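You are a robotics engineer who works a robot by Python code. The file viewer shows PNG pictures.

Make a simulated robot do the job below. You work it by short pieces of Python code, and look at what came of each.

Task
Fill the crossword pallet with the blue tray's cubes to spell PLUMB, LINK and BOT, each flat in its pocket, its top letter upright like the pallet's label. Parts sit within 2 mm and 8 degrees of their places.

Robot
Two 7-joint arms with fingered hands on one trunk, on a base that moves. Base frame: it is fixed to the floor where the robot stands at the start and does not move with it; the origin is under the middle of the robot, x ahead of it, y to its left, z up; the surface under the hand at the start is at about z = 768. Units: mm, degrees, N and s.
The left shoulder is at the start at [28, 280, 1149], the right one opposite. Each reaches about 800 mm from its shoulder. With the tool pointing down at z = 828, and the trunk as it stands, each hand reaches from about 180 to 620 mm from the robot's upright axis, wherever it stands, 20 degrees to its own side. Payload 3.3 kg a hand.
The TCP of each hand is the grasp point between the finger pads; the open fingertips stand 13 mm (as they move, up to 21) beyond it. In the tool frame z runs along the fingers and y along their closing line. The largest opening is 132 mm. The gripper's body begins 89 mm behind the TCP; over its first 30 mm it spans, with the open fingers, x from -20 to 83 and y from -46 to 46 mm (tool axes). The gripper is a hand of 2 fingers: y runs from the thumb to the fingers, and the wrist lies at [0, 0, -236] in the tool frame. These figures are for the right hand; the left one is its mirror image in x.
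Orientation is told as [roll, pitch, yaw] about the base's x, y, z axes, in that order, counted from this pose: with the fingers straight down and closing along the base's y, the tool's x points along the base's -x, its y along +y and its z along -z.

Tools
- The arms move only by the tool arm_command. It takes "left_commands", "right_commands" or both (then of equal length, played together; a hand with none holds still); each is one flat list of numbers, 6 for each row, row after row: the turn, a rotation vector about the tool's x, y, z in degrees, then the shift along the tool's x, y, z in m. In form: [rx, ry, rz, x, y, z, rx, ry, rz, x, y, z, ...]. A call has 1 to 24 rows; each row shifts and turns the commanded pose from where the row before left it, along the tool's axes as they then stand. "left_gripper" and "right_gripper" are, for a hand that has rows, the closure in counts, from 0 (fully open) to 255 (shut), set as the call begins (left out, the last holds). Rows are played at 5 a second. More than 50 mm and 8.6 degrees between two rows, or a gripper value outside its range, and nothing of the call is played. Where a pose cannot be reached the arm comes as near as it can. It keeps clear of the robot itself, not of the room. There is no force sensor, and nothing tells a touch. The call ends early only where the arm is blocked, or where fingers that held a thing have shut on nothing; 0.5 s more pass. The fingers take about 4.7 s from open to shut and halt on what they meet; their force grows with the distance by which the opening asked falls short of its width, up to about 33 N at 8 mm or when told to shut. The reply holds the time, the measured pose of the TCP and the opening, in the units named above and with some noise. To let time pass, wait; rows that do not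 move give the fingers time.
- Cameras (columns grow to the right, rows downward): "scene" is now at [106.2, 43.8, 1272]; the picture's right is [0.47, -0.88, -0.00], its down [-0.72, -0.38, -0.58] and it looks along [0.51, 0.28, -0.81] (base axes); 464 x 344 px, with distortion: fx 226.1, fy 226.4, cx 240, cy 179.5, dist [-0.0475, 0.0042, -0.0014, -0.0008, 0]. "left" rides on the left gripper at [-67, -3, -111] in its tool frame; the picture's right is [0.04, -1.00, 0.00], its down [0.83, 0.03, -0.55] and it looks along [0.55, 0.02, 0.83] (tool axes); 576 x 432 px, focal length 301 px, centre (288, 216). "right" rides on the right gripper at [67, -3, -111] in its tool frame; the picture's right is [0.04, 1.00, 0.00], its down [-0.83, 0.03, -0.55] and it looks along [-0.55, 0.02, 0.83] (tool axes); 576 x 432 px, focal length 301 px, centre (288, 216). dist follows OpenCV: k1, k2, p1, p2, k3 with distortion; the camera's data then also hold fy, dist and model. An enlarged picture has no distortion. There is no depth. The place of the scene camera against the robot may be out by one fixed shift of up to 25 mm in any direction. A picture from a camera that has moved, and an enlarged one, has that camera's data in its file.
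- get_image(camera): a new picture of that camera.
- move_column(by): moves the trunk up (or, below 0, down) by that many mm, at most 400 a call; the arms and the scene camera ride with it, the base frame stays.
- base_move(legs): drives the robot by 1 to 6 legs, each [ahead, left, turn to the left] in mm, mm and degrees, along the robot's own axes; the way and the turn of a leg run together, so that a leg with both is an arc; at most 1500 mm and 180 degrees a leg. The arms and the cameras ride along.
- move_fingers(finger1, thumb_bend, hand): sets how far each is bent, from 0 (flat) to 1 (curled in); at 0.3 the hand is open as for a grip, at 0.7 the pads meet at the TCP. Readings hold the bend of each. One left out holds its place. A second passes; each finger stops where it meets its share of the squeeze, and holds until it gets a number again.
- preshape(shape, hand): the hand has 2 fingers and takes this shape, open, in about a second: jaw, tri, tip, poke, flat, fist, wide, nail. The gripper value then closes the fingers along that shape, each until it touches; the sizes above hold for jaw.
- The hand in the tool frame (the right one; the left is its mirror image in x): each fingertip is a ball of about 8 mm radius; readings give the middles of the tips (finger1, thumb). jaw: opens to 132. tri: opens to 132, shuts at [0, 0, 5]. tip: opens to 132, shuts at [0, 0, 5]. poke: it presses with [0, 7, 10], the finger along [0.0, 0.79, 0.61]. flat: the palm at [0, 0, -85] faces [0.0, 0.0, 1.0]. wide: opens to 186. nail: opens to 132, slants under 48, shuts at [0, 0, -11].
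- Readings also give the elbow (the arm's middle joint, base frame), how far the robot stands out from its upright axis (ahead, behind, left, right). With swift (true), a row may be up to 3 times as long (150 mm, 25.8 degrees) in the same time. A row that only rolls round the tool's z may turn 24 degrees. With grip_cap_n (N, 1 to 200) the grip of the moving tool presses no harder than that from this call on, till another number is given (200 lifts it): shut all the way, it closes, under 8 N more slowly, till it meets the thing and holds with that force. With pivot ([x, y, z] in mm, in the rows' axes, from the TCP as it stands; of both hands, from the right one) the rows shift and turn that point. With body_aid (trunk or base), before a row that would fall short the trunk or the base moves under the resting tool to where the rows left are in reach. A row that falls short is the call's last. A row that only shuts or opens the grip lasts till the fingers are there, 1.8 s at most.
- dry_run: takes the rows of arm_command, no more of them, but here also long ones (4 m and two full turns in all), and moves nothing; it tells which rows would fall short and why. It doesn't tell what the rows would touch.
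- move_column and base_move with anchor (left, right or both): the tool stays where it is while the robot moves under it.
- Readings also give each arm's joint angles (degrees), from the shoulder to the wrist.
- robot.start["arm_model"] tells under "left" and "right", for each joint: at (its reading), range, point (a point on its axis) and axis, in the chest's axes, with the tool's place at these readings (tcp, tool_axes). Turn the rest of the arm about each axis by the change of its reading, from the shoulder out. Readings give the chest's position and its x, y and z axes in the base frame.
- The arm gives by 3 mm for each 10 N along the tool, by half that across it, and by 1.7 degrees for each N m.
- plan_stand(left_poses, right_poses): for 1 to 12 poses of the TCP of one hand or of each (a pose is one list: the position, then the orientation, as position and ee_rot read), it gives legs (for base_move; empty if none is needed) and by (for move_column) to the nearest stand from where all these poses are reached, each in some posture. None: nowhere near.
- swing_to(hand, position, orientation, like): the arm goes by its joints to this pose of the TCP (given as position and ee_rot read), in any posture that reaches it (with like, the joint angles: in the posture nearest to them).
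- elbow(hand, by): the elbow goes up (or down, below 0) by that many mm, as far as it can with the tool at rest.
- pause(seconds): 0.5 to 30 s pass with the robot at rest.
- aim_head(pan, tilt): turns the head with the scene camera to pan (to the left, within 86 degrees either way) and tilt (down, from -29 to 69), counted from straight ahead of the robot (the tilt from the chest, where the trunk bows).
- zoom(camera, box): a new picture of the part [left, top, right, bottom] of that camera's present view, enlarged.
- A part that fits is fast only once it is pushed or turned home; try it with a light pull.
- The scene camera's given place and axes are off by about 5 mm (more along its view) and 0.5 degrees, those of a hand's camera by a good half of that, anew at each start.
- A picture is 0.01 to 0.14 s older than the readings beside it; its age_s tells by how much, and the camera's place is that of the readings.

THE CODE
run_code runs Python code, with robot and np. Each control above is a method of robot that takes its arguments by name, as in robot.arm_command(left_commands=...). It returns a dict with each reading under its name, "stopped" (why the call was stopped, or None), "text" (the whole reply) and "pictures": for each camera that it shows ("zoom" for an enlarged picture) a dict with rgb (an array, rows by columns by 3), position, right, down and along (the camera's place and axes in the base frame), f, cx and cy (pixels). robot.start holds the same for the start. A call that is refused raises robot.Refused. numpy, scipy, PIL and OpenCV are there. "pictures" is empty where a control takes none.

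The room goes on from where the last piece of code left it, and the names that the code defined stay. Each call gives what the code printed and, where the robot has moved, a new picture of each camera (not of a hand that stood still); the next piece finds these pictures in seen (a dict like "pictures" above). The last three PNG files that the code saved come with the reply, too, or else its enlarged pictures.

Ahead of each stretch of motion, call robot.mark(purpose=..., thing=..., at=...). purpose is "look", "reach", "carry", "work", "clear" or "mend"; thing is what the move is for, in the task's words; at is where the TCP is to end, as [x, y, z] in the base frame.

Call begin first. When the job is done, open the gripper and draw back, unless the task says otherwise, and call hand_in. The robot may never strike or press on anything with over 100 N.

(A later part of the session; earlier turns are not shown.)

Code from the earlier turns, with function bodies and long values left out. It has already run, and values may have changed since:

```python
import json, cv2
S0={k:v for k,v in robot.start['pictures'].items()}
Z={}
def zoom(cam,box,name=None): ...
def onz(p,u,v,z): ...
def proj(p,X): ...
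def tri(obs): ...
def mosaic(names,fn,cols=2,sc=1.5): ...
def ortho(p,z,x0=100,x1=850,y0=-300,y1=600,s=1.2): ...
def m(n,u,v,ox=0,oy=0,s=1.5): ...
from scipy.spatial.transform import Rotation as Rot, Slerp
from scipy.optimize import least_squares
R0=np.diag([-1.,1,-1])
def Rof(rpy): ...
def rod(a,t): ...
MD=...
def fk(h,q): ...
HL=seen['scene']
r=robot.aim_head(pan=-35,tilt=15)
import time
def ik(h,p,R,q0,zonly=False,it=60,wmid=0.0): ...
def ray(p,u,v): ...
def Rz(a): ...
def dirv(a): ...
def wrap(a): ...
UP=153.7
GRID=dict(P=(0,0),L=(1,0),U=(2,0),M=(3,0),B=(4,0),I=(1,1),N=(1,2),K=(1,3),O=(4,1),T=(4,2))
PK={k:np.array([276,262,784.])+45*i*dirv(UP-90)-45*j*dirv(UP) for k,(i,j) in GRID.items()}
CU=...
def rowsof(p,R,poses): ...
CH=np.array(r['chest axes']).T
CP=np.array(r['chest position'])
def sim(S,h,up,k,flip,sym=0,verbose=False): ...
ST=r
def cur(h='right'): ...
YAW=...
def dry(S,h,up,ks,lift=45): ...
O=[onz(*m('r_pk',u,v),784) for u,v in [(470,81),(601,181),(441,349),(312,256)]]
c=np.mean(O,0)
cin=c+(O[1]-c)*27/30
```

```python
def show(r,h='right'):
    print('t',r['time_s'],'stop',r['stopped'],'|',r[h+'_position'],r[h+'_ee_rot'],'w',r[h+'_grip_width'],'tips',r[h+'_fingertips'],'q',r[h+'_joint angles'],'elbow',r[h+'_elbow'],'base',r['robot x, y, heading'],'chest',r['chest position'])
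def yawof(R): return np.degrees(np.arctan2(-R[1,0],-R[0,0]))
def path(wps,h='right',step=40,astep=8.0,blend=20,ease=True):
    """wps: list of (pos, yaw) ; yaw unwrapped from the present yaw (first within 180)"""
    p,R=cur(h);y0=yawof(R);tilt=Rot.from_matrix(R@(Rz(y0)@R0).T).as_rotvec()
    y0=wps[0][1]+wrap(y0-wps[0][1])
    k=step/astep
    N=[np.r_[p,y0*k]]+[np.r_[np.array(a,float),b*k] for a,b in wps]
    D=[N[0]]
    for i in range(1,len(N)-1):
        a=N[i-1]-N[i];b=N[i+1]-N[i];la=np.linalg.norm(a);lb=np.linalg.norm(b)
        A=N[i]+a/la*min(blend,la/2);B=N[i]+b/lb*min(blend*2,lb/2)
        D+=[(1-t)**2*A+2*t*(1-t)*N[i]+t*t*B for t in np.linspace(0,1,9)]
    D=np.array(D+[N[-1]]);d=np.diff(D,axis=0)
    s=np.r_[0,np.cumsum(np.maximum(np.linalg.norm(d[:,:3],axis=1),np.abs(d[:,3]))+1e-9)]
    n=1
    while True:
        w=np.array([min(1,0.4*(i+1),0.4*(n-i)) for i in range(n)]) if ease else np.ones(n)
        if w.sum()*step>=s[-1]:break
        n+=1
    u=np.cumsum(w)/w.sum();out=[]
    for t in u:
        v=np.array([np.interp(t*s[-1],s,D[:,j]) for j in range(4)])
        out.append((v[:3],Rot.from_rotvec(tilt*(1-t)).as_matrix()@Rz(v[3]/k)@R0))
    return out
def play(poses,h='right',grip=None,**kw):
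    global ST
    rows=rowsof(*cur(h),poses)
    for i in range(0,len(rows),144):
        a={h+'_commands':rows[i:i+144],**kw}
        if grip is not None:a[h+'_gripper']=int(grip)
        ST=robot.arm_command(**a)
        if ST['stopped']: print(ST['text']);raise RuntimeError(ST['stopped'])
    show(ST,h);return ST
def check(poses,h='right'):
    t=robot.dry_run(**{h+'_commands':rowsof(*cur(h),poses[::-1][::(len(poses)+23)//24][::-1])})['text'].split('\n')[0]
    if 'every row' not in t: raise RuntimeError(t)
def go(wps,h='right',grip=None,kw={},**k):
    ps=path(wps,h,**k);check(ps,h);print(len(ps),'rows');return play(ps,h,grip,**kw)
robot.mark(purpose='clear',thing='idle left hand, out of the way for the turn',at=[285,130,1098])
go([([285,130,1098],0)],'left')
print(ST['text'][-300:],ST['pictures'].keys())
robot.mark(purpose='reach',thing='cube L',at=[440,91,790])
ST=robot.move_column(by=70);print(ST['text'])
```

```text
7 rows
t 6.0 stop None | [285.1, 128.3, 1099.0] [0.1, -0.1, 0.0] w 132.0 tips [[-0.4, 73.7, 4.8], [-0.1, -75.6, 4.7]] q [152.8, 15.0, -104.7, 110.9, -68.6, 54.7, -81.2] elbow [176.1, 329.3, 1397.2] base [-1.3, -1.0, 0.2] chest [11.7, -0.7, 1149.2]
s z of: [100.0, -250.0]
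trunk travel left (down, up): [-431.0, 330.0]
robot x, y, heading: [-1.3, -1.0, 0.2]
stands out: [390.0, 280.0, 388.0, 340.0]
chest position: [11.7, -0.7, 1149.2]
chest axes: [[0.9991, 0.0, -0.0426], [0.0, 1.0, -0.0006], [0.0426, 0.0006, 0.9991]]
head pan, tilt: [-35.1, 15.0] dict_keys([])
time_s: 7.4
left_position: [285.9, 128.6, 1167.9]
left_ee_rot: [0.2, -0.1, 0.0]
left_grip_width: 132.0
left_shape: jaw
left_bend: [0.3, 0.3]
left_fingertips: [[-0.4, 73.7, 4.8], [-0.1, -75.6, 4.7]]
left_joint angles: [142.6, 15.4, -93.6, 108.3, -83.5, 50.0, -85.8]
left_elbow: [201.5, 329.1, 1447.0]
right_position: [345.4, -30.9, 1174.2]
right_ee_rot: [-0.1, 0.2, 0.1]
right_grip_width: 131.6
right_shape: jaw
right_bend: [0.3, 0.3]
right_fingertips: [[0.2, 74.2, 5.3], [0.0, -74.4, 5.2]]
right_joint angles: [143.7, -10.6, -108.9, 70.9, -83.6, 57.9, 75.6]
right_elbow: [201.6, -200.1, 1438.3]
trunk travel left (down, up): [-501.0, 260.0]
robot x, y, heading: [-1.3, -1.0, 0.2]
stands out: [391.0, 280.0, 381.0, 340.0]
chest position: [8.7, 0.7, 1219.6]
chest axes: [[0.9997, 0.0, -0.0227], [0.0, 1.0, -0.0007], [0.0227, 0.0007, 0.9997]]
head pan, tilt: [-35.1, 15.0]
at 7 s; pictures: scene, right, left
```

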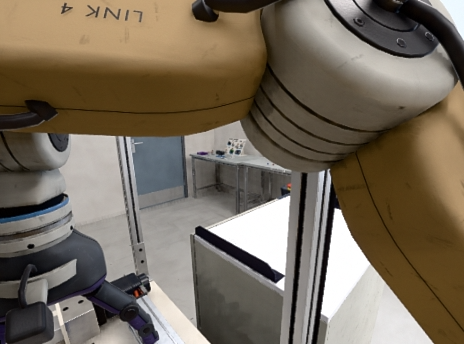

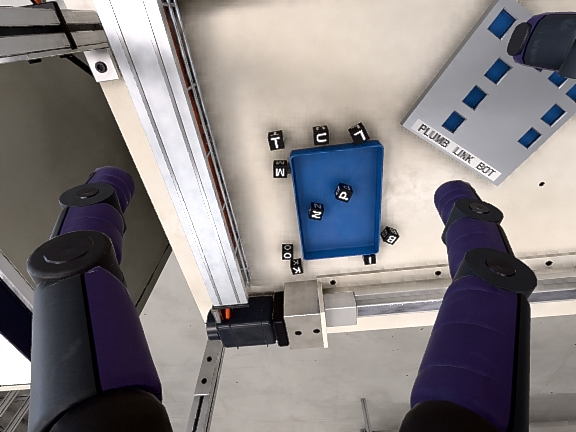

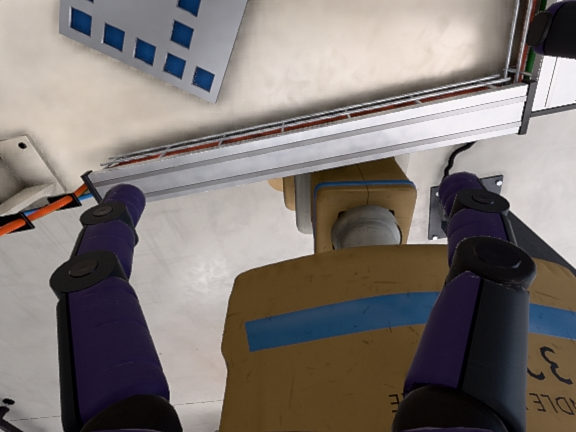

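```python
S1=dict(seen)
zoom('left',[400,130,576,280],'l_ped');zoom('left',[250,140,430,270],'l_base')
mosaic(['l_ped','l_base'],'a.png',2,1.5)
for n,(u,v) in dict(p1=(430,188),p2=(503,175),p3=(429,239),mat=(512,214),mat2=(576,272),cab=(470,143),cab2=(446,170),base=(268,181),base2=(290,208),base3=(312,235)).items(): print(n,onz(S1['left'],u,v,0).round(),onz(S1['left'],u,v,250).round())
zoom('right',[190,270,286,342],'r_rr2');zoom('right',[255,110,415,280],'r_tray2');mosaic(['r_rr2','r_tray2'],'b.png',2,1.5)
```

```text
p1 [-356. -521.    0.] [-217. -394.  250.]
p2 [-300. -845.    0.] [-172. -655.  250.]
p3 [-666. -583.    0.] [-467. -444.  250.]
mat [-520. -966.    0.] [-350. -752.  250.]
mat2 [ -939. -1480.     0.] [ -686. -1166.   250.]
cab [-138. -647.   -0.] [ -43. -496.  250.]
cab2 [-264. -574.    0.] [-144. -437.  250.]
base [-289.  250.   -0.] [-164.  226.  250.]
base2 [-443.  152.    0.] [-288.  147.  250.]
base3 [-616.   41.    0.] [-427.   58.  250.]
at 7 s; pictures: a.png, b.png
```

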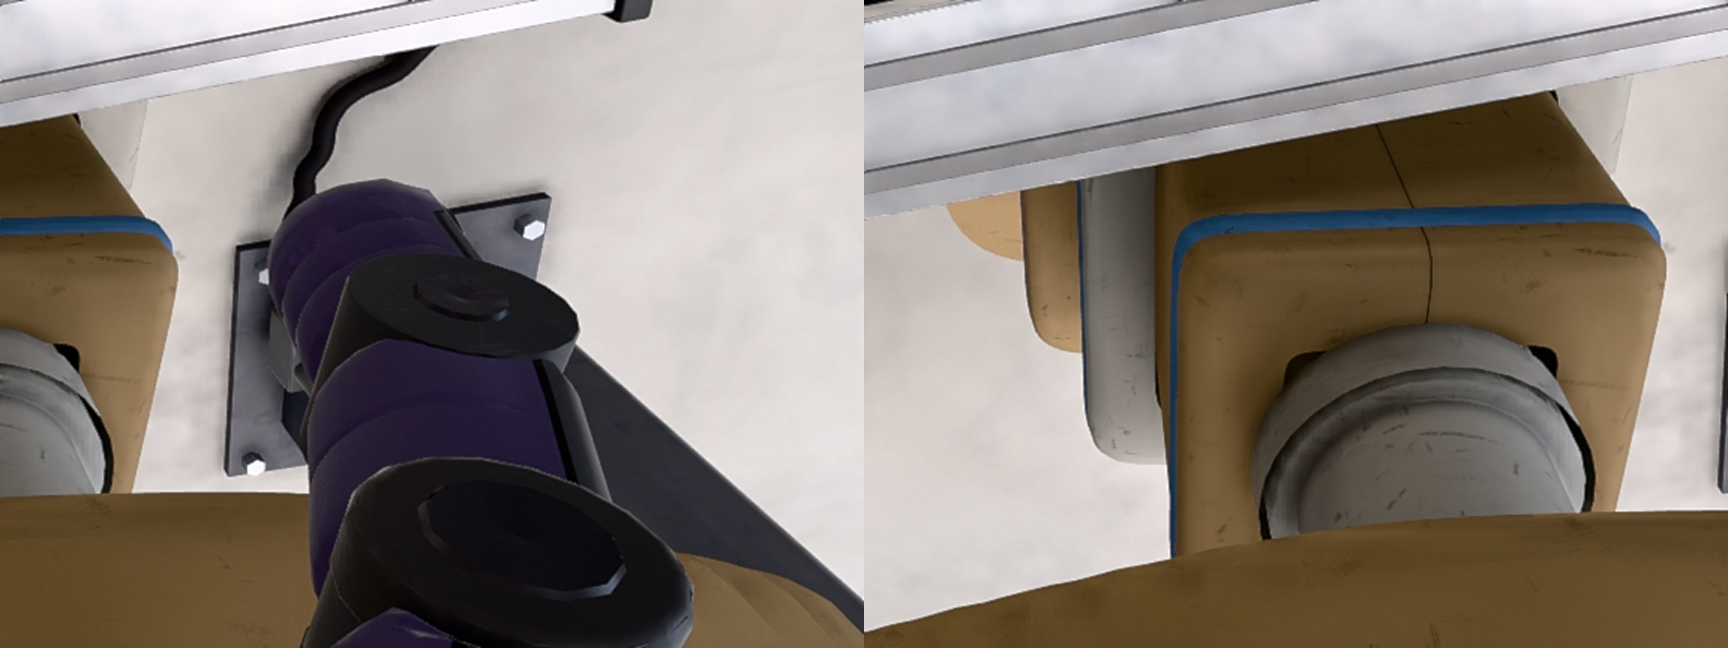

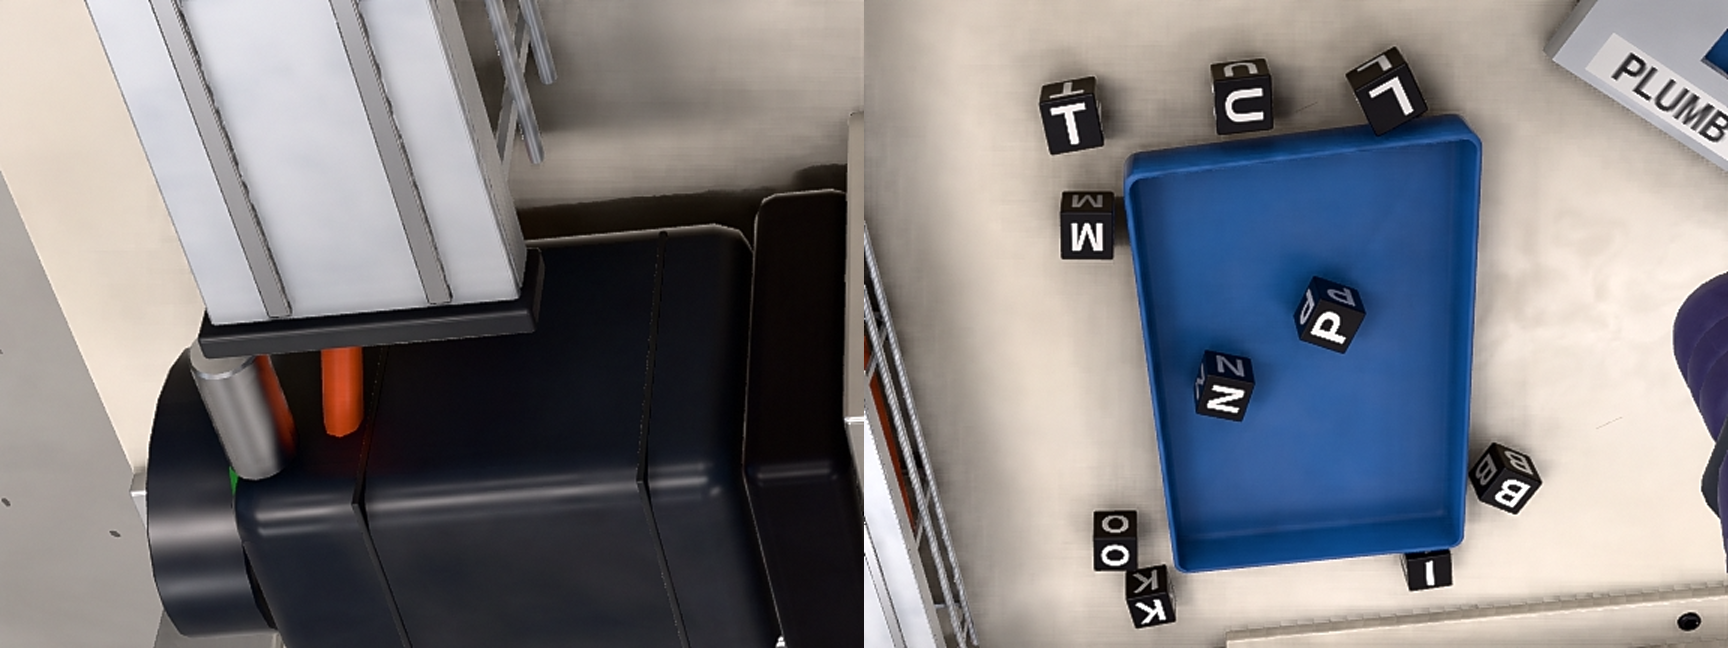

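```python
print(tri([m('r_rr2',533,333),m('r_rr',1333,975,864,648)]),tri([m('r_rr2',202,357),m('r_rr',1042,997,864,648)]))
robot.mark(purpose='reach',thing='cube L',at=[440,91,790])
ST=robot.base_move(legs=[[-100,0,58]]);print(ST['text'])
```

```text
(array([791.  , -96.99, 860.21]), [0.4, 0.4]) (array([ 799.92, -174.43,  862.77]), [0.3, 0.3])
time_s: 10.5
left_position: [-39.0, 263.8, 1168.3]
left_ee_rot: [0.2, 0.0, 57.5]
left_grip_width: 132.0
left_shape: jaw
left_bend: [0.3, 0.3]
left_fingertips: [[-0.4, 73.7, 4.8], [-0.1, -75.6, 4.7]]
left_joint angles: [142.6, 15.3, -93.7, 108.1, -83.5, 50.0, -85.9]
left_elbow: [-251.8, 303.4, 1446.1]
right_position: [129.9, 228.5, 1175.1]
right_ee_rot: [-0.1, 0.1, 57.6]
right_grip_width: 131.6
right_shape: jaw
right_bend: [0.3, 0.3]
right_fingertips: [[0.2, 74.2, 5.3], [0.0, -74.4, 5.2]]
right_joint angles: [143.8, -10.6, -109.0, 70.8, -83.6, 58.0, 75.5]
right_elbow: [194.4, 17.3, 1439.6]
trunk travel left (down, up): [-502.0, 259.0]
robot x, y, heading: [-84.2, -47.2, 57.8]
stands out: [392.0, 303.0, 381.0, 340.0]
chest position: [-80.2, -39.4, 1219.8]
chest axes: [[0.5363, 0.8437, -0.0227], [-0.844, 0.5364, -0.0005], [0.0117, 0.0194, 0.9997]]
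head pan, tilt: [-35.1, 15.0]
at 10 s; pictures: scene, right, left
```

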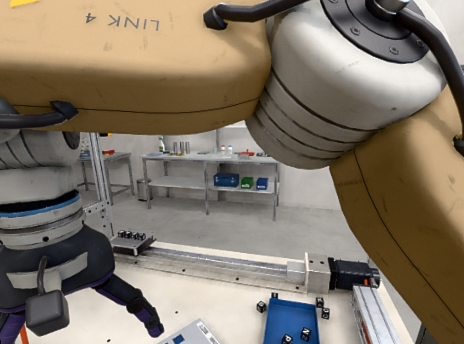

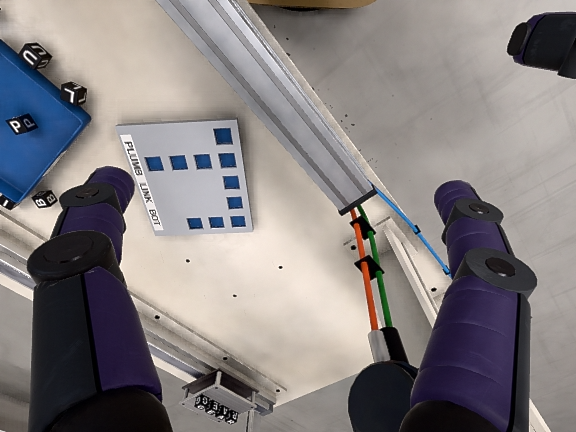

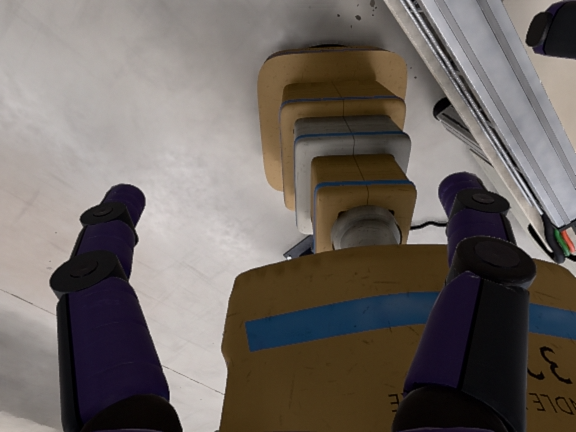

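```python
S2=dict(seen)
print('gland',tri([(S2['right'],377,332),(HL,383/2.5,685/2.5)]),'clip',tri([(S2['right'],369,268),(HL,378/2.5,798/2.5)]))
print('leg foot',onz(S2['left'],440,110,0),'base corners',[onz(S2['left'],u,v,200).round() for u,v in [(270,55),(402,53),(265,188)]])
print('edge',[round(onz(S2['right'],u,v,768)@dirv(10)) for u,v in [(256,10),(345,145)]])
zoom('right',[105,110,275,240],'c2_pal');zoom('right',[0,25,130,145],'c2_UL')
from scipy.ndimage import map_coordinates, gaussian_filter, gaussian_filter1d
CAL=np.zeros(6)
def fix(p,c=None):
    c=CAL if c is None else c
    M=np.array([p['right'],p['down'],p['along']]).T;U_,_,V_=np.linalg.svd(M);M=U_@V_
    M2=M@Rot.from_rotvec(c[:3],degrees=True).as_matrix()
    return dict(p,position=p['position']+M@c[3:6],right=M2[:,0],down=M2[:,1],along=M2[:,2])
PAL=np.array([276,262,784,153.7,45,26.5])
def pk(k,pal=None):
    pal=PAL if pal is None else pal;i,j=GRID[k]
    return pal[:3]+pal[4]*(i*dirv(pal[3]-90)-j*dirv(pal[3]))
SQ=np.array([[1,1],[1,-1],[-1,-1],[-1,1]])/2
def sq(c,a,s): return np.array([c+s*(i*dirv(a)+j*dirv(a+90)) for i,j in SQ])
def pcorn(k,pal=None):
    pal=PAL if pal is None else pal
    return sq(pk(k,pal)-[0,0,1.5],pal[3],pal[5])
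def blueness(im):
    f=im.astype(float);return (f[...,2]-f[...,0])/(f[...,2]+f[...,0]+20)
def edge(F,a,b,w,n=15,lo=0.15,hi=0.85,c=None):
    """points where F falls going outward (away from c)"""
    t=(b-a)/np.linalg.norm(b-a);nn=np.array([t[1],-t[0]])
    if nn@((a+b)/2-c)<0: nn=-nn
    s=np.arange(-w,w+.01,.25);out=[]
    for u in np.linspace(lo,hi,n):
        P=a+(b-a)*u+s[:,None]*nn
        if P.min()<1 or P[:,0].max()>F.shape[1]-1 or P[:,1].max()>F.shape[0]-1: continue
        v=map_coordinates(F,[P[:,1]-.5,P[:,0]-.5],order=1);g=-gaussian_filter1d(v,3,order=1,mode='nearest')
        i=g.argmax()
        if 2<i<len(s)-3: out.append(np.r_[P[i],g[i],v[max(i-10,0)],v[min(i+10,len(s)-1)]])
    return np.array(out).reshape(-1,5)
POBS=[]
def find_pockets(name,keys=GRID,add=True):
    p=Z[name];pf=fix(p);F=blueness(p['rgb']);n,lab,st,cen=cv2.connectedComponentsWithStats(cv2.morphologyEx((F>0.25).astype('u1'),cv2.MORPH_CLOSE,np.ones((5,5))))
    vis=p['rgb'].copy();got=[];G=-p['rgb'][...,0].astype(float)
    for k in keys:
        C=proj(pf,pcorn(k));c=C.mean(0);A=cv2.contourArea(C.astype('f4'));L=np.sqrt(A)
        ds=[(np.linalg.norm(cen[i]+.5-c),i) for i in range(1,n) if 0.8*A<st[i,4]<1.2*A]
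        if not ds or min(ds)[0]>0.6*L: continue
        C=C+cen[min(ds)[1]]+.5-c;c=C.mean(0)
        for e in range(4):
            E=edge(np.clip(F,0.05,0.4),C[e],C[(e+1)%4],max(3,0.045*L),c=c);E=E[E[:,4]<0.2]
            if len(E)<8: continue
            vx,vy,x0,y0=cv2.fitLine(E[:,:2].astype('f4'),cv2.DIST_HUBER,0.3,.01,.01).ravel();t=np.array([vx,vy]);o=np.array([x0,y0])
            pts=[o+t*((E[i,:2]-o)@t) for i in (1,-2)]
            got.append((name,k,e,np.array(pts)))
            cv2.line(vis,tuple((pts[0]*16-8).astype(int)),tuple((pts[1]*16-8).astype(int)),(255,255,0),1,cv2.LINE_AA,4)
    if add: POBS[:]=[o for o in POBS if o[0]!=name]+got
    print(name,''.join(sorted(set(g[1] for g in got))),len(got));return vis
def lres(pf,A,B,pts):
    C=proj(pf,np.array([A,B]));t=C[1]-C[0];n=np.array([t[1],-t[0]])/np.linalg.norm(t)
    return (pts-C[0])@n*(((A+B)/2-pf['position'])@pf['along'])/pf['f']
v=[find_pockets(n) for n in ('r_pal','r_pk','c2_pal')]
mosaic(v+['c2_UL'],'a.png',2,1.5)
```

```text
gland (array([195.18, 649.21, 951.17]), [2.9, 2.9]) clip (array([172.32, 640.94, 812.76]), [2.7, 2.7])
leg foot [ 328.44 -298.41    0.  ] base corners [array([-108.,  271.,  200.]), array([238.,  38., 200.]), array([-409., -100.,  200.])]
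edge [153, 169]
r_pal IKLNPT 24
r_pk KN 8
c2_pal BIKLMNOPTU 40
at 10 s; pictures: a.png
```

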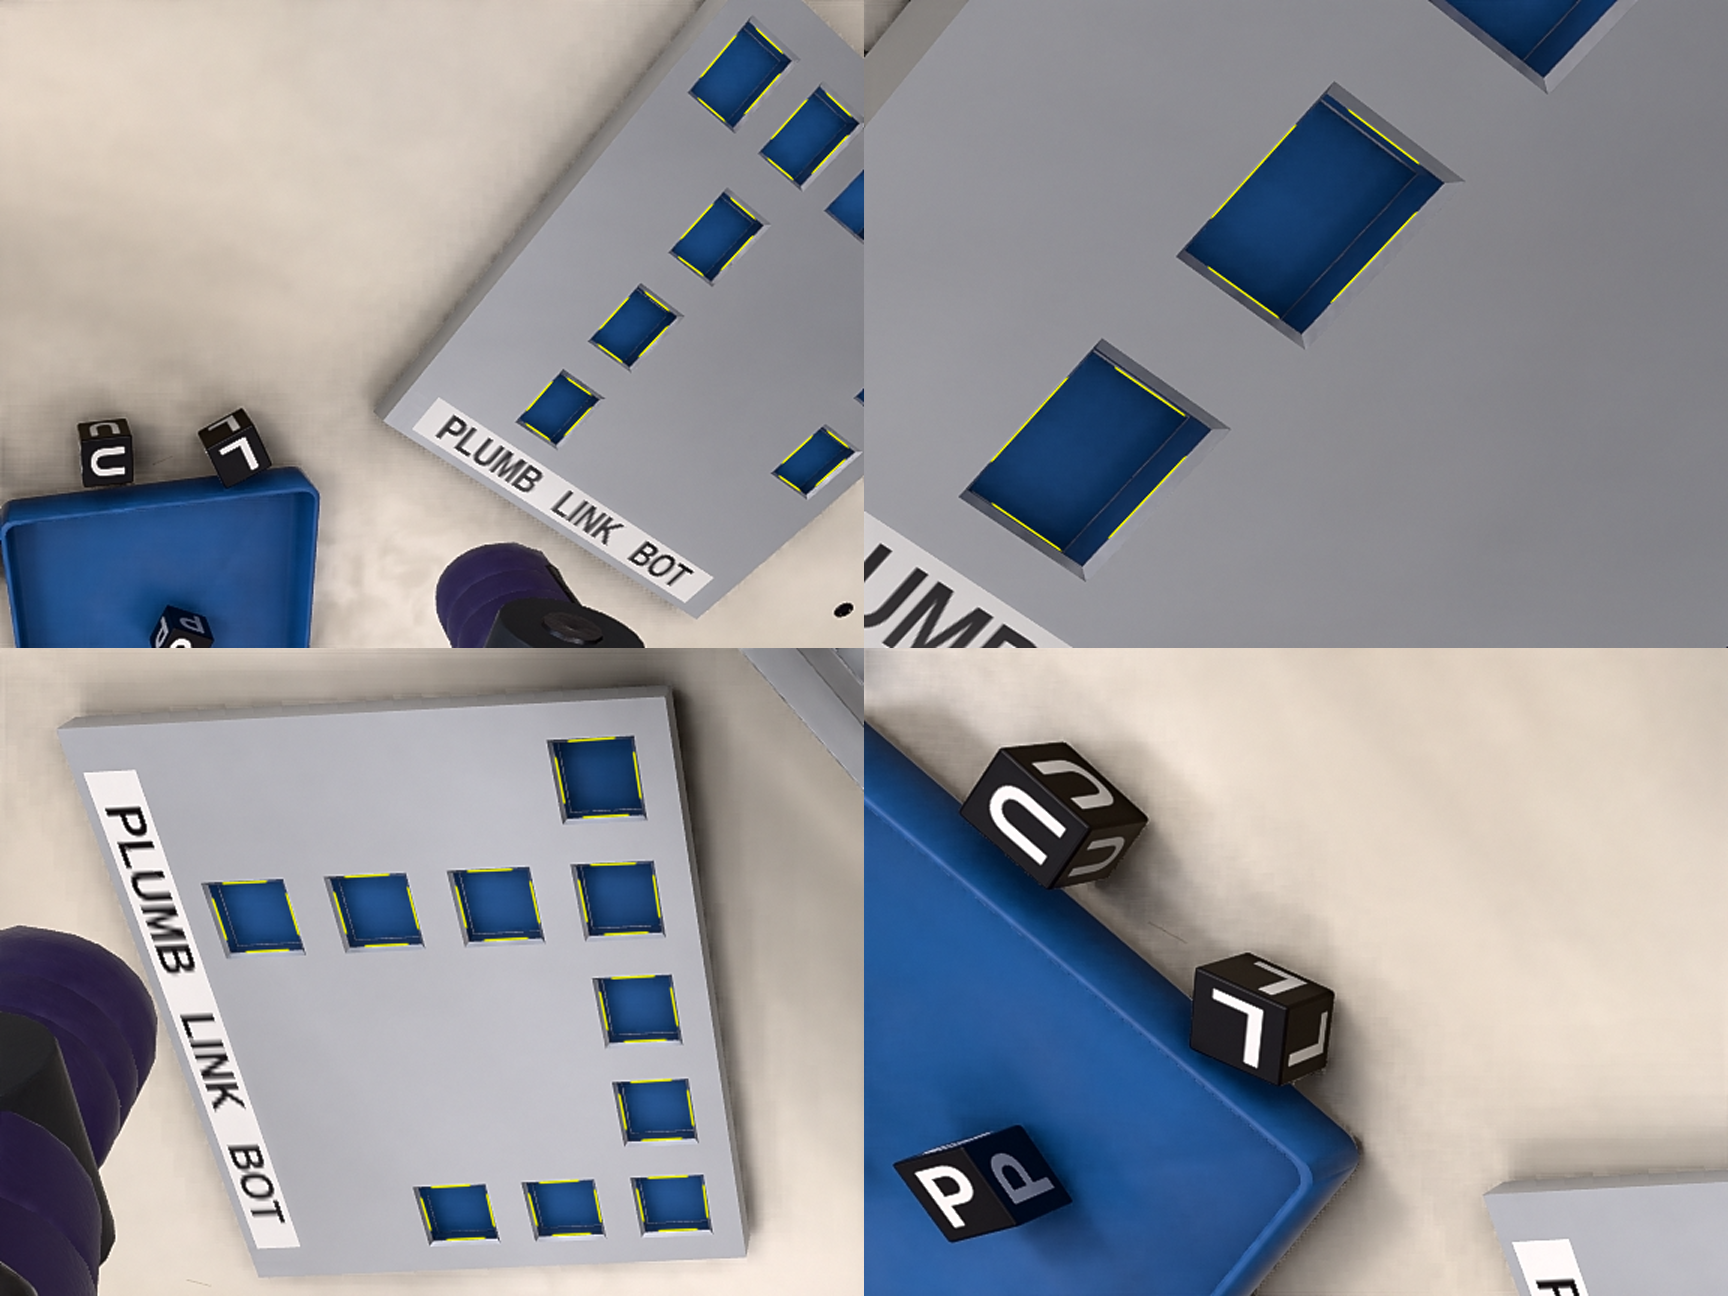

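```python
def dry(S,h,up,ks,lift=50):
    base=np.array([S[0],S[1],0])-Rz(h)@np.array([25,-280,0]);base[2]=up
    bx,by,bh=ST['robot x, y, heading']
    W=[([400,230,900],h+0.)]
    for k in ks:
        x,y=CU[k][:2];a,b=YAW[k]
        W+=[([x,y,790+lift],a),([x,y,789],a),([x,y,790+lift],a),(PK[k]+[0,0,6+lift],b),(PK[k]+[0,0,13],b),(PK[k]+[0,0,48],b)]
    poses=[(Rz(bh-h)@(np.array(p)-base)+[bx,by,0],Rz(a-h+bh)@R0) for p,a in W]
    t=robot.dry_run(right_commands=rowsof(*cur(),poses))['text']
    print(S,h,up,base.round(),round(base@dirv(10)),ks,t.split('\n')[0][:150])
for S,h in [((245,-35),68),((235,-30),66),((240,-50),66),((250,-55),68)]:
    for ks in ('LTM','UPN','BI','KO'): dry(S,h,0,ks)
print(robot.plan_stand(right_poses=[[747,3,789,0,0,15],[710,160,789,0,0,-168],[444,27,840,0,0,-171],[456,-49,840,0,0,-167],[356,423,797,0,0,-116],[276,262,840,0,0,64]])['text'])
zoom('left',[245,35,435,260],'l_base2');mosaic(['l_base2'],'a.png',1,1.5)
```

```text
(245, -35) 68 0 [-24.  47.   0.] -16 LTM every row is in reach
(245, -35) 68 0 [-24.  47.   0.] -16 UPN every row is in reach
(245, -35) 68 0 [-24.  47.   0.] -16 BI every row is in reach
(245, -35) 68 0 [-24.  47.   0.] -16 KO every row is in reach
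(235, -30) 66 0 [-31.  61.   0.] -20 LTM every row is in reach
(235, -30) 66 0 [-31.  61.   0.] -20 UPN every row is in reach
(235, -30) 66 0 [-31.  61.   0.] -20 BI every row is in reach
(235, -30) 66 0 [-31.  61.   0.] -20 KO every row is in reach
(240, -50) 66 0 [-26.  41.   0.] -18 LTM every row is in reach
(240, -50) 66 0 [-26.  41.   0.] -18 UPN every row is in reach
(240, -50) 66 0 [-26.  41.   0.] -18 BI every row is in reach
(240, -50) 66 0 [-26.  41.   0.] -18 KO every row is in reach
(250, -55) 68 0 [-19.  27.   0.] -14 LTM every row is in reach
(250, -55) 68 0 [-19.  27.   0.] -14 UPN every row is in reach
(250, -55) 68 0 [-19.  27.   0.] -14 BI every row is in reach
(250, -55) 68 0 [-19.  27.   0.] -14 KO every row is in reach
legs: None
by: None
at 10 s; pictures: scene, a.png
```

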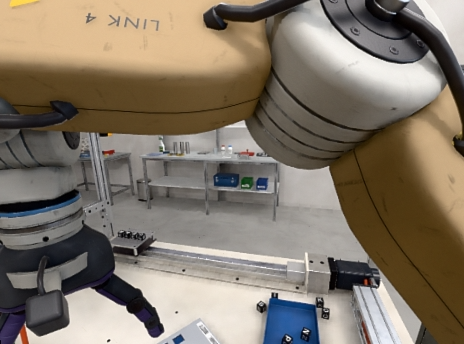

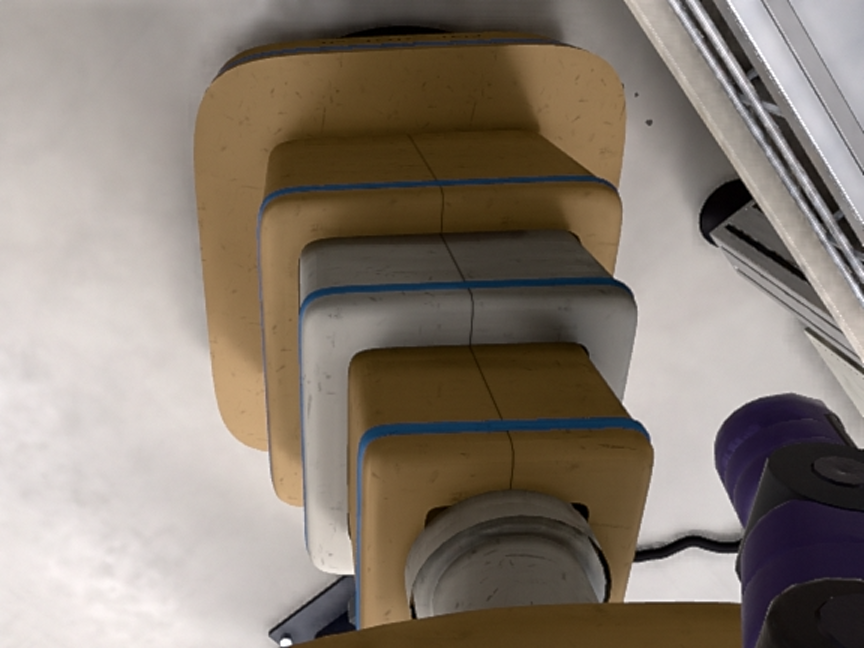

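```python
bx,by,bh=ST['robot x, y, heading'];B=np.array([bx,by,0])
for nm,seam,cs in [('top',(511,427),[(648,428),(360,438),(653,462),(636,600)]),('grey',(466,287),[(632,290),(303,302),(637,315)]),('low',(441,184),[(618,188),(262,203),(622,210)])]:
    o,d=ray(*m('l_base2',*seam));t=-((o-B)@dirv(bh+90))/(d@dirv(bh+90));X=o+t*d
    C=[Rz(-bh)@(onz(*m('l_base2',*c),X[2])-B) for c in cs]
    print(nm,Rz(-bh)@(X-B),[c.round() for c in C],'n at stand',[round((Rz(67)@c+[-30,48,0])@dirv(10)) for c in C])
print('edge',[(round(onz(*m('l_base2',u,v),z)@dirv(10)),z) for u,v,z in [(622,0,738),(860,345,738),(640,0,768),(864,322,768),(690,0,862)]])
for S,h in [((232,-40),66),((228,-35),66),((245,-40),66)]:
    for ks in ('LTM','UPN','BI','KO'): dry(S,h,0,ks)
```

```text
top [107.78   0.   810.82] [array([104., -83., 811.]), array([104.,  91., 811.]), array([ 80., -90., 811.]), array([-29., -99., 811.])] n at stand [104, -41, 98, 46]
grey [137.96   0.   642.8 ] [array([ 130., -124.,  643.]), array([132., 122., 643.]), array([ 111., -131.,  643.])] n at stand [154, -51, 149]
low [180.93   0.   502.78] [array([ 171., -151.,  503.]), array([172., 153., 503.]), array([ 153., -158.,  503.])] n at stand [199, -56, 194]
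edge [(165, 738), (169, 738), (166, 768), (171, 768), (160, 862)]
(232, -40) 66 0 [-34.  51.   0.] -25 LTM every row is in reach
(232, -40) 66 0 [-34.  51.   0.] -25 UPN every row is in reach
(232, -40) 66 0 [-34.  51.   0.] -25 BI right hand would fall short: row 9 (row 9: joint 3 at its end (1 is at the shoulder); short by 18.0 mm and 0.0 degrees; another posture of the arm rea
(232, -40) 66 0 [-34.  51.   0.] -25 KO every row is in reach
(228, -35) 66 0 [-38.  56.   0.] -28 LTM every row is in reach
(228, -35) 66 0 [-38.  56.   0.] -28 UPN every row is in reach
(228, -35) 66 0 [-38.  56.   0.] -28 BI right hand would fall short: row 9 (row 9: joint 3 at its end (1 is at the shoulder); short by 34.0 mm and 0.0 degrees; another posture of the arm rea
(228, -35) 66 0 [-38.  56.   0.] -28 KO every row is in reach
(245, -40) 66 0 [-21.  51.   0.] -12 LTM every row is in reach
(245, -40) 66 0 [-21.  51.   0.] -12 UPN every row is in reach
(245, -40) 66 0 [-21.  51.   0.] -12 BI every row is in reach
(245, -40) 66 0 [-21.  51.   0.] -12 KO every row is in reach
at 10 s; pictures: scene
```

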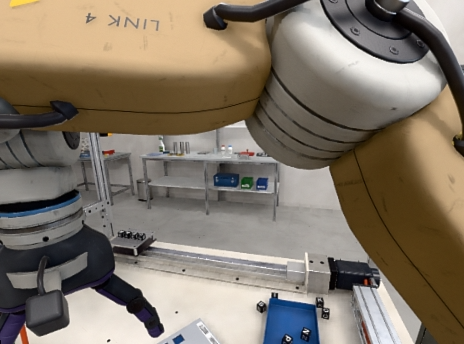

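```python
robot.mark(purpose='reach',thing='cube L',at=[440,91,790])
ST=robot.base_move(legs=[[113,-11,9.2]]);show(ST)
ST=robot.aim_head(pan=-48,tilt=56);show(ST)
```

```text
t 12.6 stop None | [144.5, 353.4, 1175.4] [-0.1, 0.1, 66.8] w 131.6 tips [[0.2, 74.2, 5.3], [0.0, -74.4, 5.2]] q [143.8, -10.6, -108.9, 70.9, -83.6, 57.9, 75.6] elbow [243.8, 156.7, 1438.5] base [-17.7, 51.2, 66.3] chest [-17.6, 56.7, 1219.4]
t 14.0 stop None | [144.6, 353.5, 1175.4] [-0.1, 0.1, 66.8] w 131.6 tips [[0.2, 74.2, 5.3], [0.0, -74.4, 5.2]] q [143.8, -10.6, -108.9, 70.9, -83.6, 57.9, 75.5] elbow [242.3, 157.1, 1440.7] base [-17.8, 51.1, 66.3] chest [-17.6, 56.7, 1219.4]
at 14 s; pictures: scene, right, left
```

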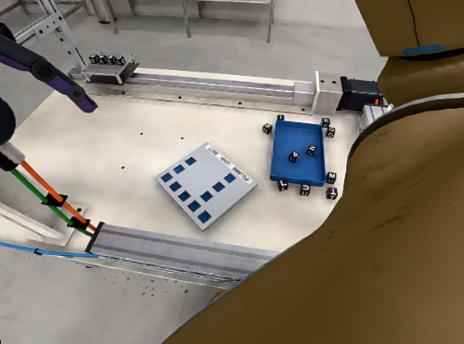

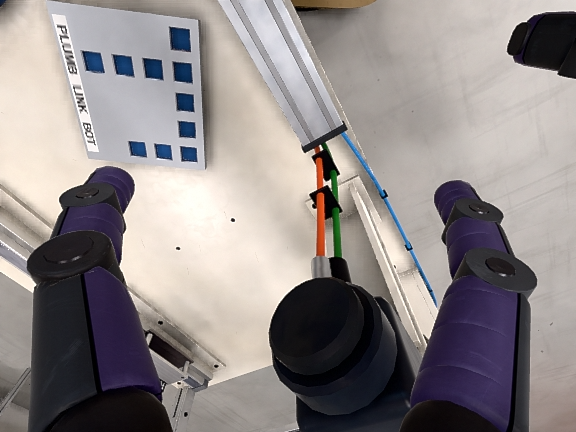

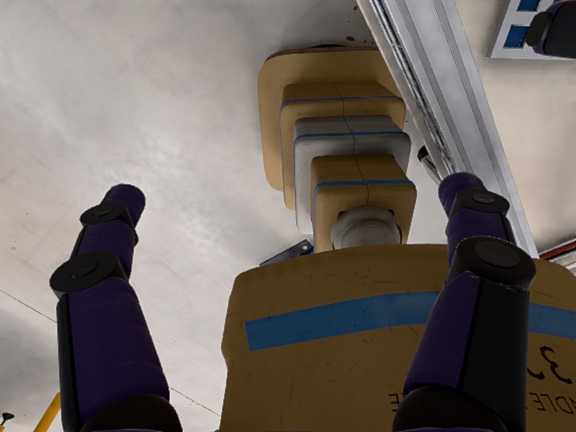

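```python
zoom('right',[20,10,230,175],'c3_pal');v=[find_pockets('c3_pal')]
def box_of(P,pad=1.15,cam='right',minw=96):
    p=fix(robot.get_image(camera=cam)['pictures'][cam]);C=proj(p,P)
    lo=np.clip(C.min(0),0,[576,432]);hi=np.clip(C.max(0),0,[576,432]);c=(lo+hi)/2
    w=min(576,max((hi-lo)[0]*pad,(hi-lo)[1]*pad*4/3,minw));hw=np.array([w/2,w*3/8]);c=np.clip(c,hw,np.array([576,432])-hw)
    return np.r_[c-hw,c+hw].round()
robot.mark(purpose='reach',thing='cube L',at=[440,91,790])
go([([345,240,915],48)],grip=183,step=45)
zoom('right',box_of(np.vstack([pcorn(k) for k in GRID])),'c4_pal');v.append(find_pockets('c4_pal'))
mosaic(v,'a.png',2,1.5)
```

```text
c3_pal BIKLMNOPTU 40
10 rows
t 16.5 stop None | [347.8, 238.0, 913.2] [0.1, 0.1, 48.2] w 36.5 tips [[-0.5, 25.9, 5.7], [0.3, -27.4, 5.0]] q [114.6, 37.3, -123.0, 125.9, -64.6, 4.6, 102.9] elbow [483.8, 111.4, 1302.9] base [-17.8, 51.1, 66.3] chest [-16.9, 55.2, 1220.6]
c4_pal ILNOPT 24
at 16 s; pictures: scene, right, a.png
```

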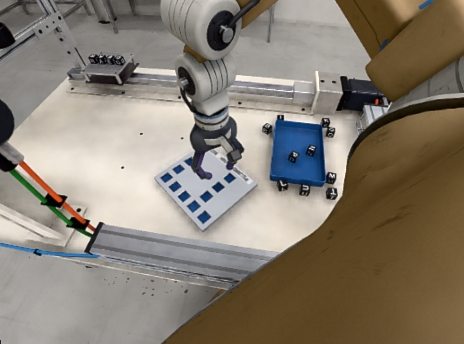

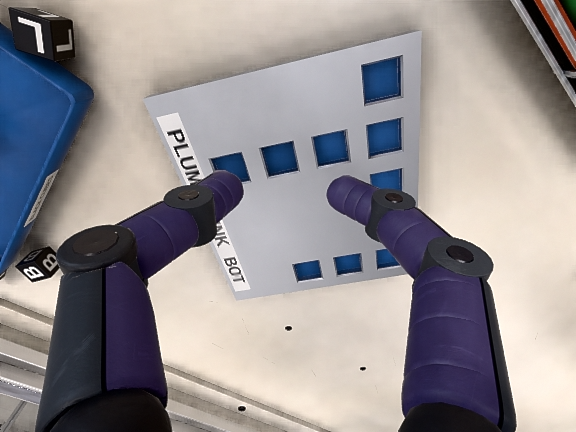

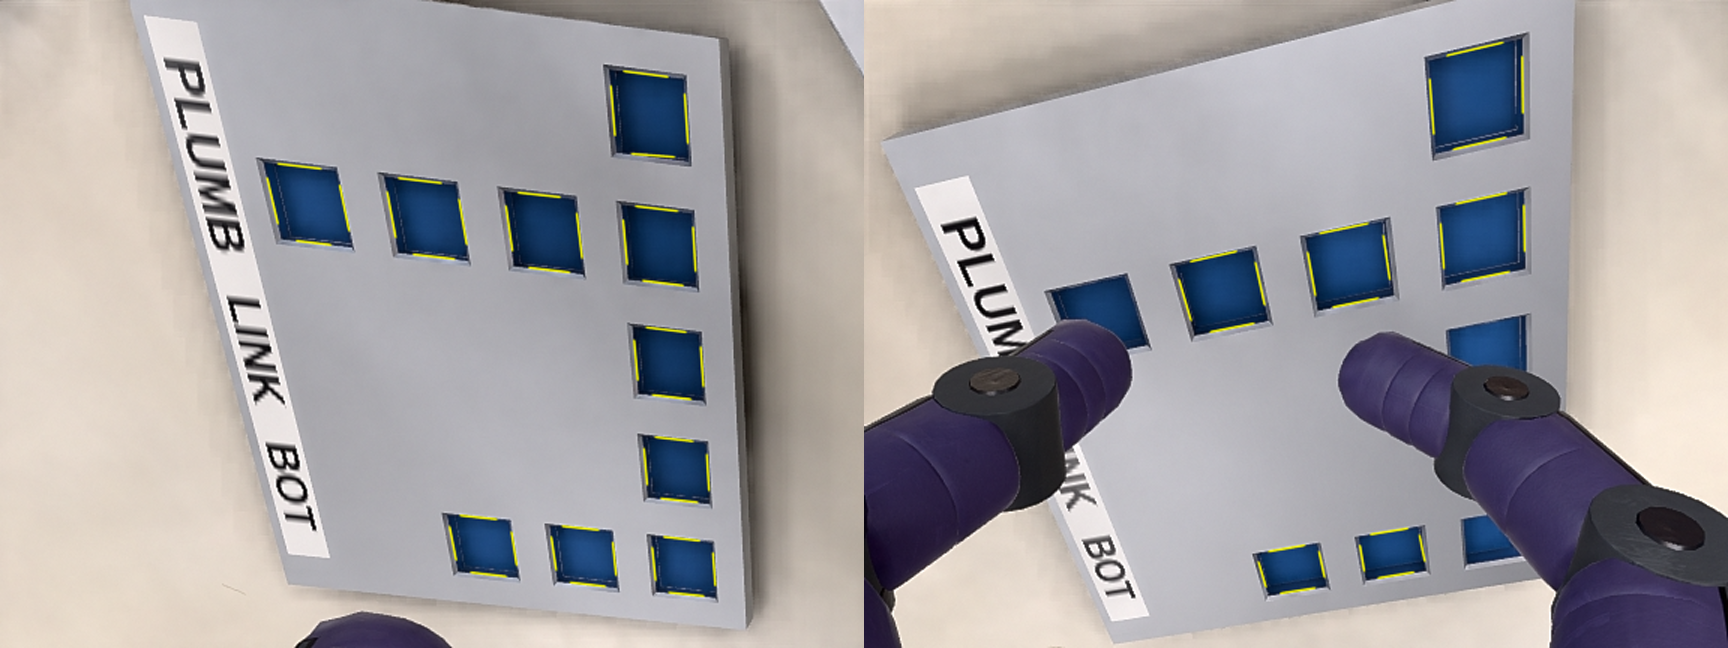

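```python
g=robot.get_image(camera='right');print(g.keys(),g['text']);print({a:b for a,b in g['pictures']['right'].items() if a!='rgb'});print({a:b for a,b in Z['c4_pal'].items() if a!='rgb'})
def mount(p,st,h='right'):
    R=Rof(st[h+'_ee_rot']);return R.T@(p['position']-st[h+'_position']),R.T@np.array([p['right'],p['down'],p['along']]).T
np.set_printoptions(precision=4);print(mount(S0['right'],robot.start));print(mount(g['pictures']['right'],ST));np.set_printoptions(precision=2)
d=robot.dry_run(right_commands=[0]*6);print(d.keys(),d['text'])
def calib(verbose=True,wv={}):
    global CAL,PAL
    names=sorted(set(o[0] for o in POBS))
    def f(x):
        PF={n:fix(Z[n],x[:6]+x[12+6*i:18+6*i]) for i,n in enumerate(names)};PC={k:pcorn(k,x[6:12]) for k in GRID}
        r=[lres(PF[n],PC[k][e],PC[k][(e+1)%4],pts)/0.15 for n,k,e,pts in POBS]
        return np.concatenate(r+[x[:3]/0.4,x[3:6]/3.5]+[x[12+6*i:18+6*i]/np.array([.06,.06,.06,.2,.2,.2])/wv.get(n,1) for i,n in enumerate(names)])
    s=least_squares(f,np.r_[CAL,PAL,np.zeros(6*len(names))],loss='soft_l1');x=s.x;CAL=x[:6];PAL=x[6:12]
    sd=np.sqrt(np.diag(np.linalg.inv(s.jac.T@s.jac)))
    print('CAL',CAL,sd[:6],'\nPAL',PAL,sd[6:12],'rms',(0.15*np.sqrt(np.mean(s.fun[:2*len(POBS)]**2))).round(3))
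    if verbose:
        for i,n in enumerate(names):print(n,x[12+6*i:18+6*i])
calib()
zoom('right',[150,130,430,340],'fing');mosaic(['fing'],'a.png',1,2)
```

```text
dict_keys(['stopped', 'text', 'taken', 'pictures']) taken
{'position': array([ 305.6,  184.6, 1022.7]), 'right': array([-0.77,  0.63, -0.  ]), 'down': array([0.53, 0.64, 0.55]), 'along': array([ 0.35,  0.43, -0.83]), 'f': 301.1, 'cx': 288.0, 'cy': 216.0, 'age_s': 0.034}
{'position': array([ 305.6,  184.6, 1022.7]), 'right': array([-0.77,  0.63, -0.  ]), 'down': array([0.53, 0.64, 0.55]), 'along': array([ 0.35,  0.43, -0.83]), 'f': 499.8, 'cx': 252.3, 'cy': 289.0, 'age_s': 0.034}
(array([  66.6996,   -3.0783, -111.3786]), array([[ 0.0388, -0.8331, -0.5518],
       [ 0.9993,  0.0311,  0.0232],
       [-0.0022, -0.5523,  0.8337]]))
(array([  68.1271,   -3.9428, -109.3883]), array([[ 0.042 , -0.8316, -0.5537],
       [ 0.9991,  0.0364,  0.0209],
       [ 0.0028, -0.5541,  0.8324]]))
dict_keys(['stopped', 'text', 'every row is in reach', 'right fingertips at the last pose, as now bent (base frame)', 'pictures']) every row is in reach
right fingertips at the last pose, as now bent (base frame): [[327.0, 256.0, 911.0], [366.0, 221.0, 911.0]]
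CAL [ 0.   -0.37  0.27 -1.38  3.85  2.11] [0.05 0.11 0.17 1.18 2.77 4.02] 
PAL [281.33 262.49 783.2  152.52  44.15  26.59] [1.36 1.11 4.84 0.19 0.07 0.05] rms 0.203
c2_pal [-0.04  0.03 -0.02  0.03  0.02 -0.24]
c3_pal [-0.02  0.    0.06 -0.19  0.02  0.02]
c4_pal [ 0.08  0.09  0.18  0.25  0.05 -0.04]
r_pal [-0.01 -0.05 -0.08 -0.02 -0.07  0.2 ]
r_pk [ 0.01 -0.09 -0.03 -0.03 -0.02  0.04]
at 16 s; pictures: scene, a.png
```

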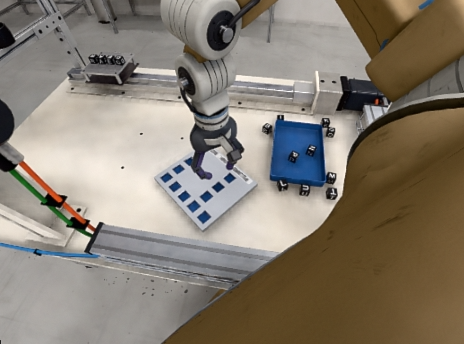

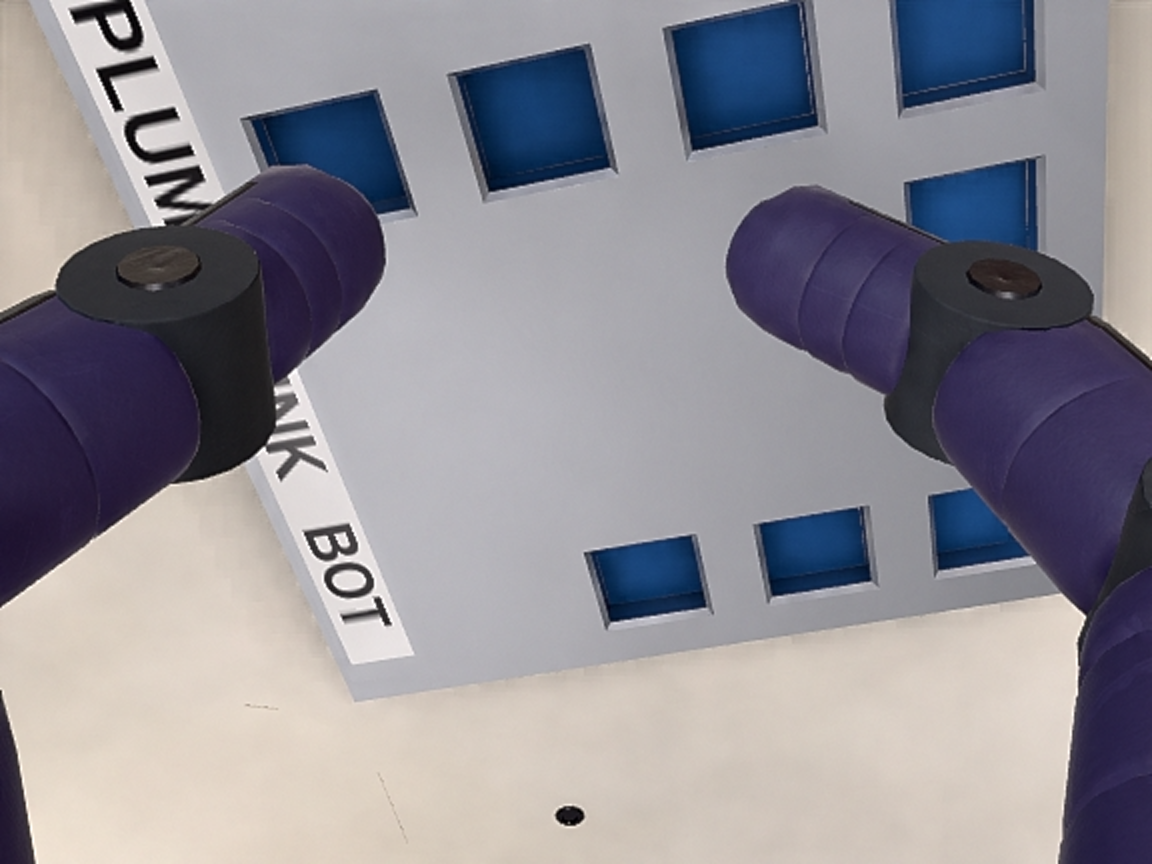

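```python
ST=robot.pause(seconds=0.5);show(ST)
g=robot.get_image(camera='right')['pictures']['right'];print(g['position'],mount(g,ST)[0])
```

```text
t 17.0 stop None | [346.6, 238.1, 914.4] [0.1, 0.0, 48.2] w 36.1 tips [[0.2, 26.8, 5.4], [0.3, -27.4, 5.0]] q [114.7, 37.3, -123.0, 125.8, -64.6, 4.7, 102.8] elbow [484.2, 113.9, 1304.3] base [-17.8, 51.1, 66.3] chest [-16.9, 55.2, 1220.6]
[ 304.3  184.8 1025. ] [  67.93   -3.8  -110.61]
at 17 s; pictures: scene
```

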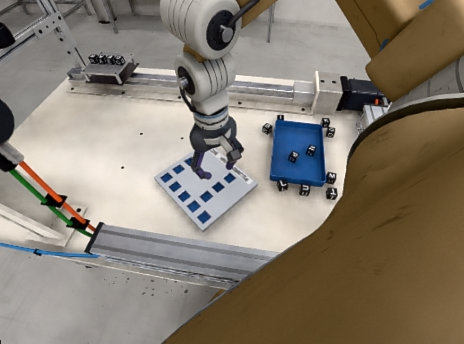

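```python
for p,a,b in [(S1['right'],[345.4,-30.9,1174.2],[-0.1,0.2,0.1]),(S2['right'],[129.9,228.5,1175.1],[-0.1,0.1,57.6]),(Z['c3_pal'],[144.6,353.5,1175.4],[-0.1,0.1,66.8])]:
    print(mount(p,dict(right_position=a,right_ee_rot=b))[0])
for i in range(4):
    g=robot.get_image(camera='right')['pictures']['right'];print(g['position'],g['along']*100,mount(g,ST)[0]);time.sleep(0.2)
zoom('right',box_of(np.vstack([pcorn(k) for k in GRID])),'c5_pal');find_pockets('c5_pal');print(Z['c5_pal']['position'])
def palfit(n):
    pf=fix(Z[n])
    def f(x):
        PC={k:pcorn(k,np.r_[x,PAL[4:]]) for k in GRID}
        return np.concatenate([lres(pf,PC[k][e],PC[k][(e+1)%4],pts)/0.15 for nn,k,e,pts in POBS if nn==n])
    s=least_squares(f,PAL[:4],loss='soft_l1');print(n,s.x,(0.15*np.sqrt(np.mean(s.fun**2))).round(3));return np.r_[s.x,PAL[4:]]
for n in ('r_pal','c2_pal','c3_pal','c4_pal','c5_pal'):palfit(n)
for nn,k,e,pts in POBS:
    if nn in('c5_pal',): C=pcorn(k);print(k,e,lres(fix(Z[nn]),C[e],C[(e+1)%4],pts),end=' ')
```

```text
[  66.59   -5.27 -108.86]
[  67.1    -2.26 -108.98]
[  66.82   -3.4  -109.68]
[ 304.3  184.8 1025. ] [ 35.14  42.82 -83.25] [  67.93   -3.8  -110.61]
[ 304.3  184.8 1025. ] [ 35.14  42.82 -83.25] [  67.93   -3.8  -110.61]
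[ 304.3  184.8 1025. ] [ 35.14  42.82 -83.25] [  67.93   -3.8  -110.61]
[ 304.3  184.8 1025. ] [ 35.14  42.82 -83.25] [  67.93   -3.8  -110.61]
c5_pal ILNOPT 24
[ 304.3  184.8 1025. ]
r_pal [281.3  262.88 784.24 152.48] 0.212
c2_pal [281.57 262.18 782.54 152.49] 0.13
c3_pal [281.4  262.39 783.4  152.58] 0.153
c4_pal [282.21 261.92 783.32 152.66] 0.31
c5_pal [280.2  262.07 785.19 152.52] 0.301
P 0 [1.51 1.3 ] P 1 [-0.31 -0.26] P 2 [-1.15 -1.21] P 3 [0.54 0.56] L 0 [1.44 1.31] L 1 [0.01 0.01] L 2 [-1.24 -1.2 ] L 3 [0.62 0.42] I 0 [-0.07  0.14] I 1 [ 0.04 -0.04] I 2 [-1.03 -1.11] I 3 [0.27 0.33] N 0 [0.72 0.74] N 1 [0.07 0.05] N 2 [-0.63 -0.63] N 3 [0.27 0.43] O 0 [0.23 0.78] O 1 [0.83 0.76] O 2 [-0.9  -0.96] O 3 [-1.08 -1.03] T 0 [0.86 0.52] T 1 [0.76 0.79] T 2 [-0.53 -0.44] T 3 [-1.21 -1.21]
at 17 s; pictures: 138_zoom.png
```

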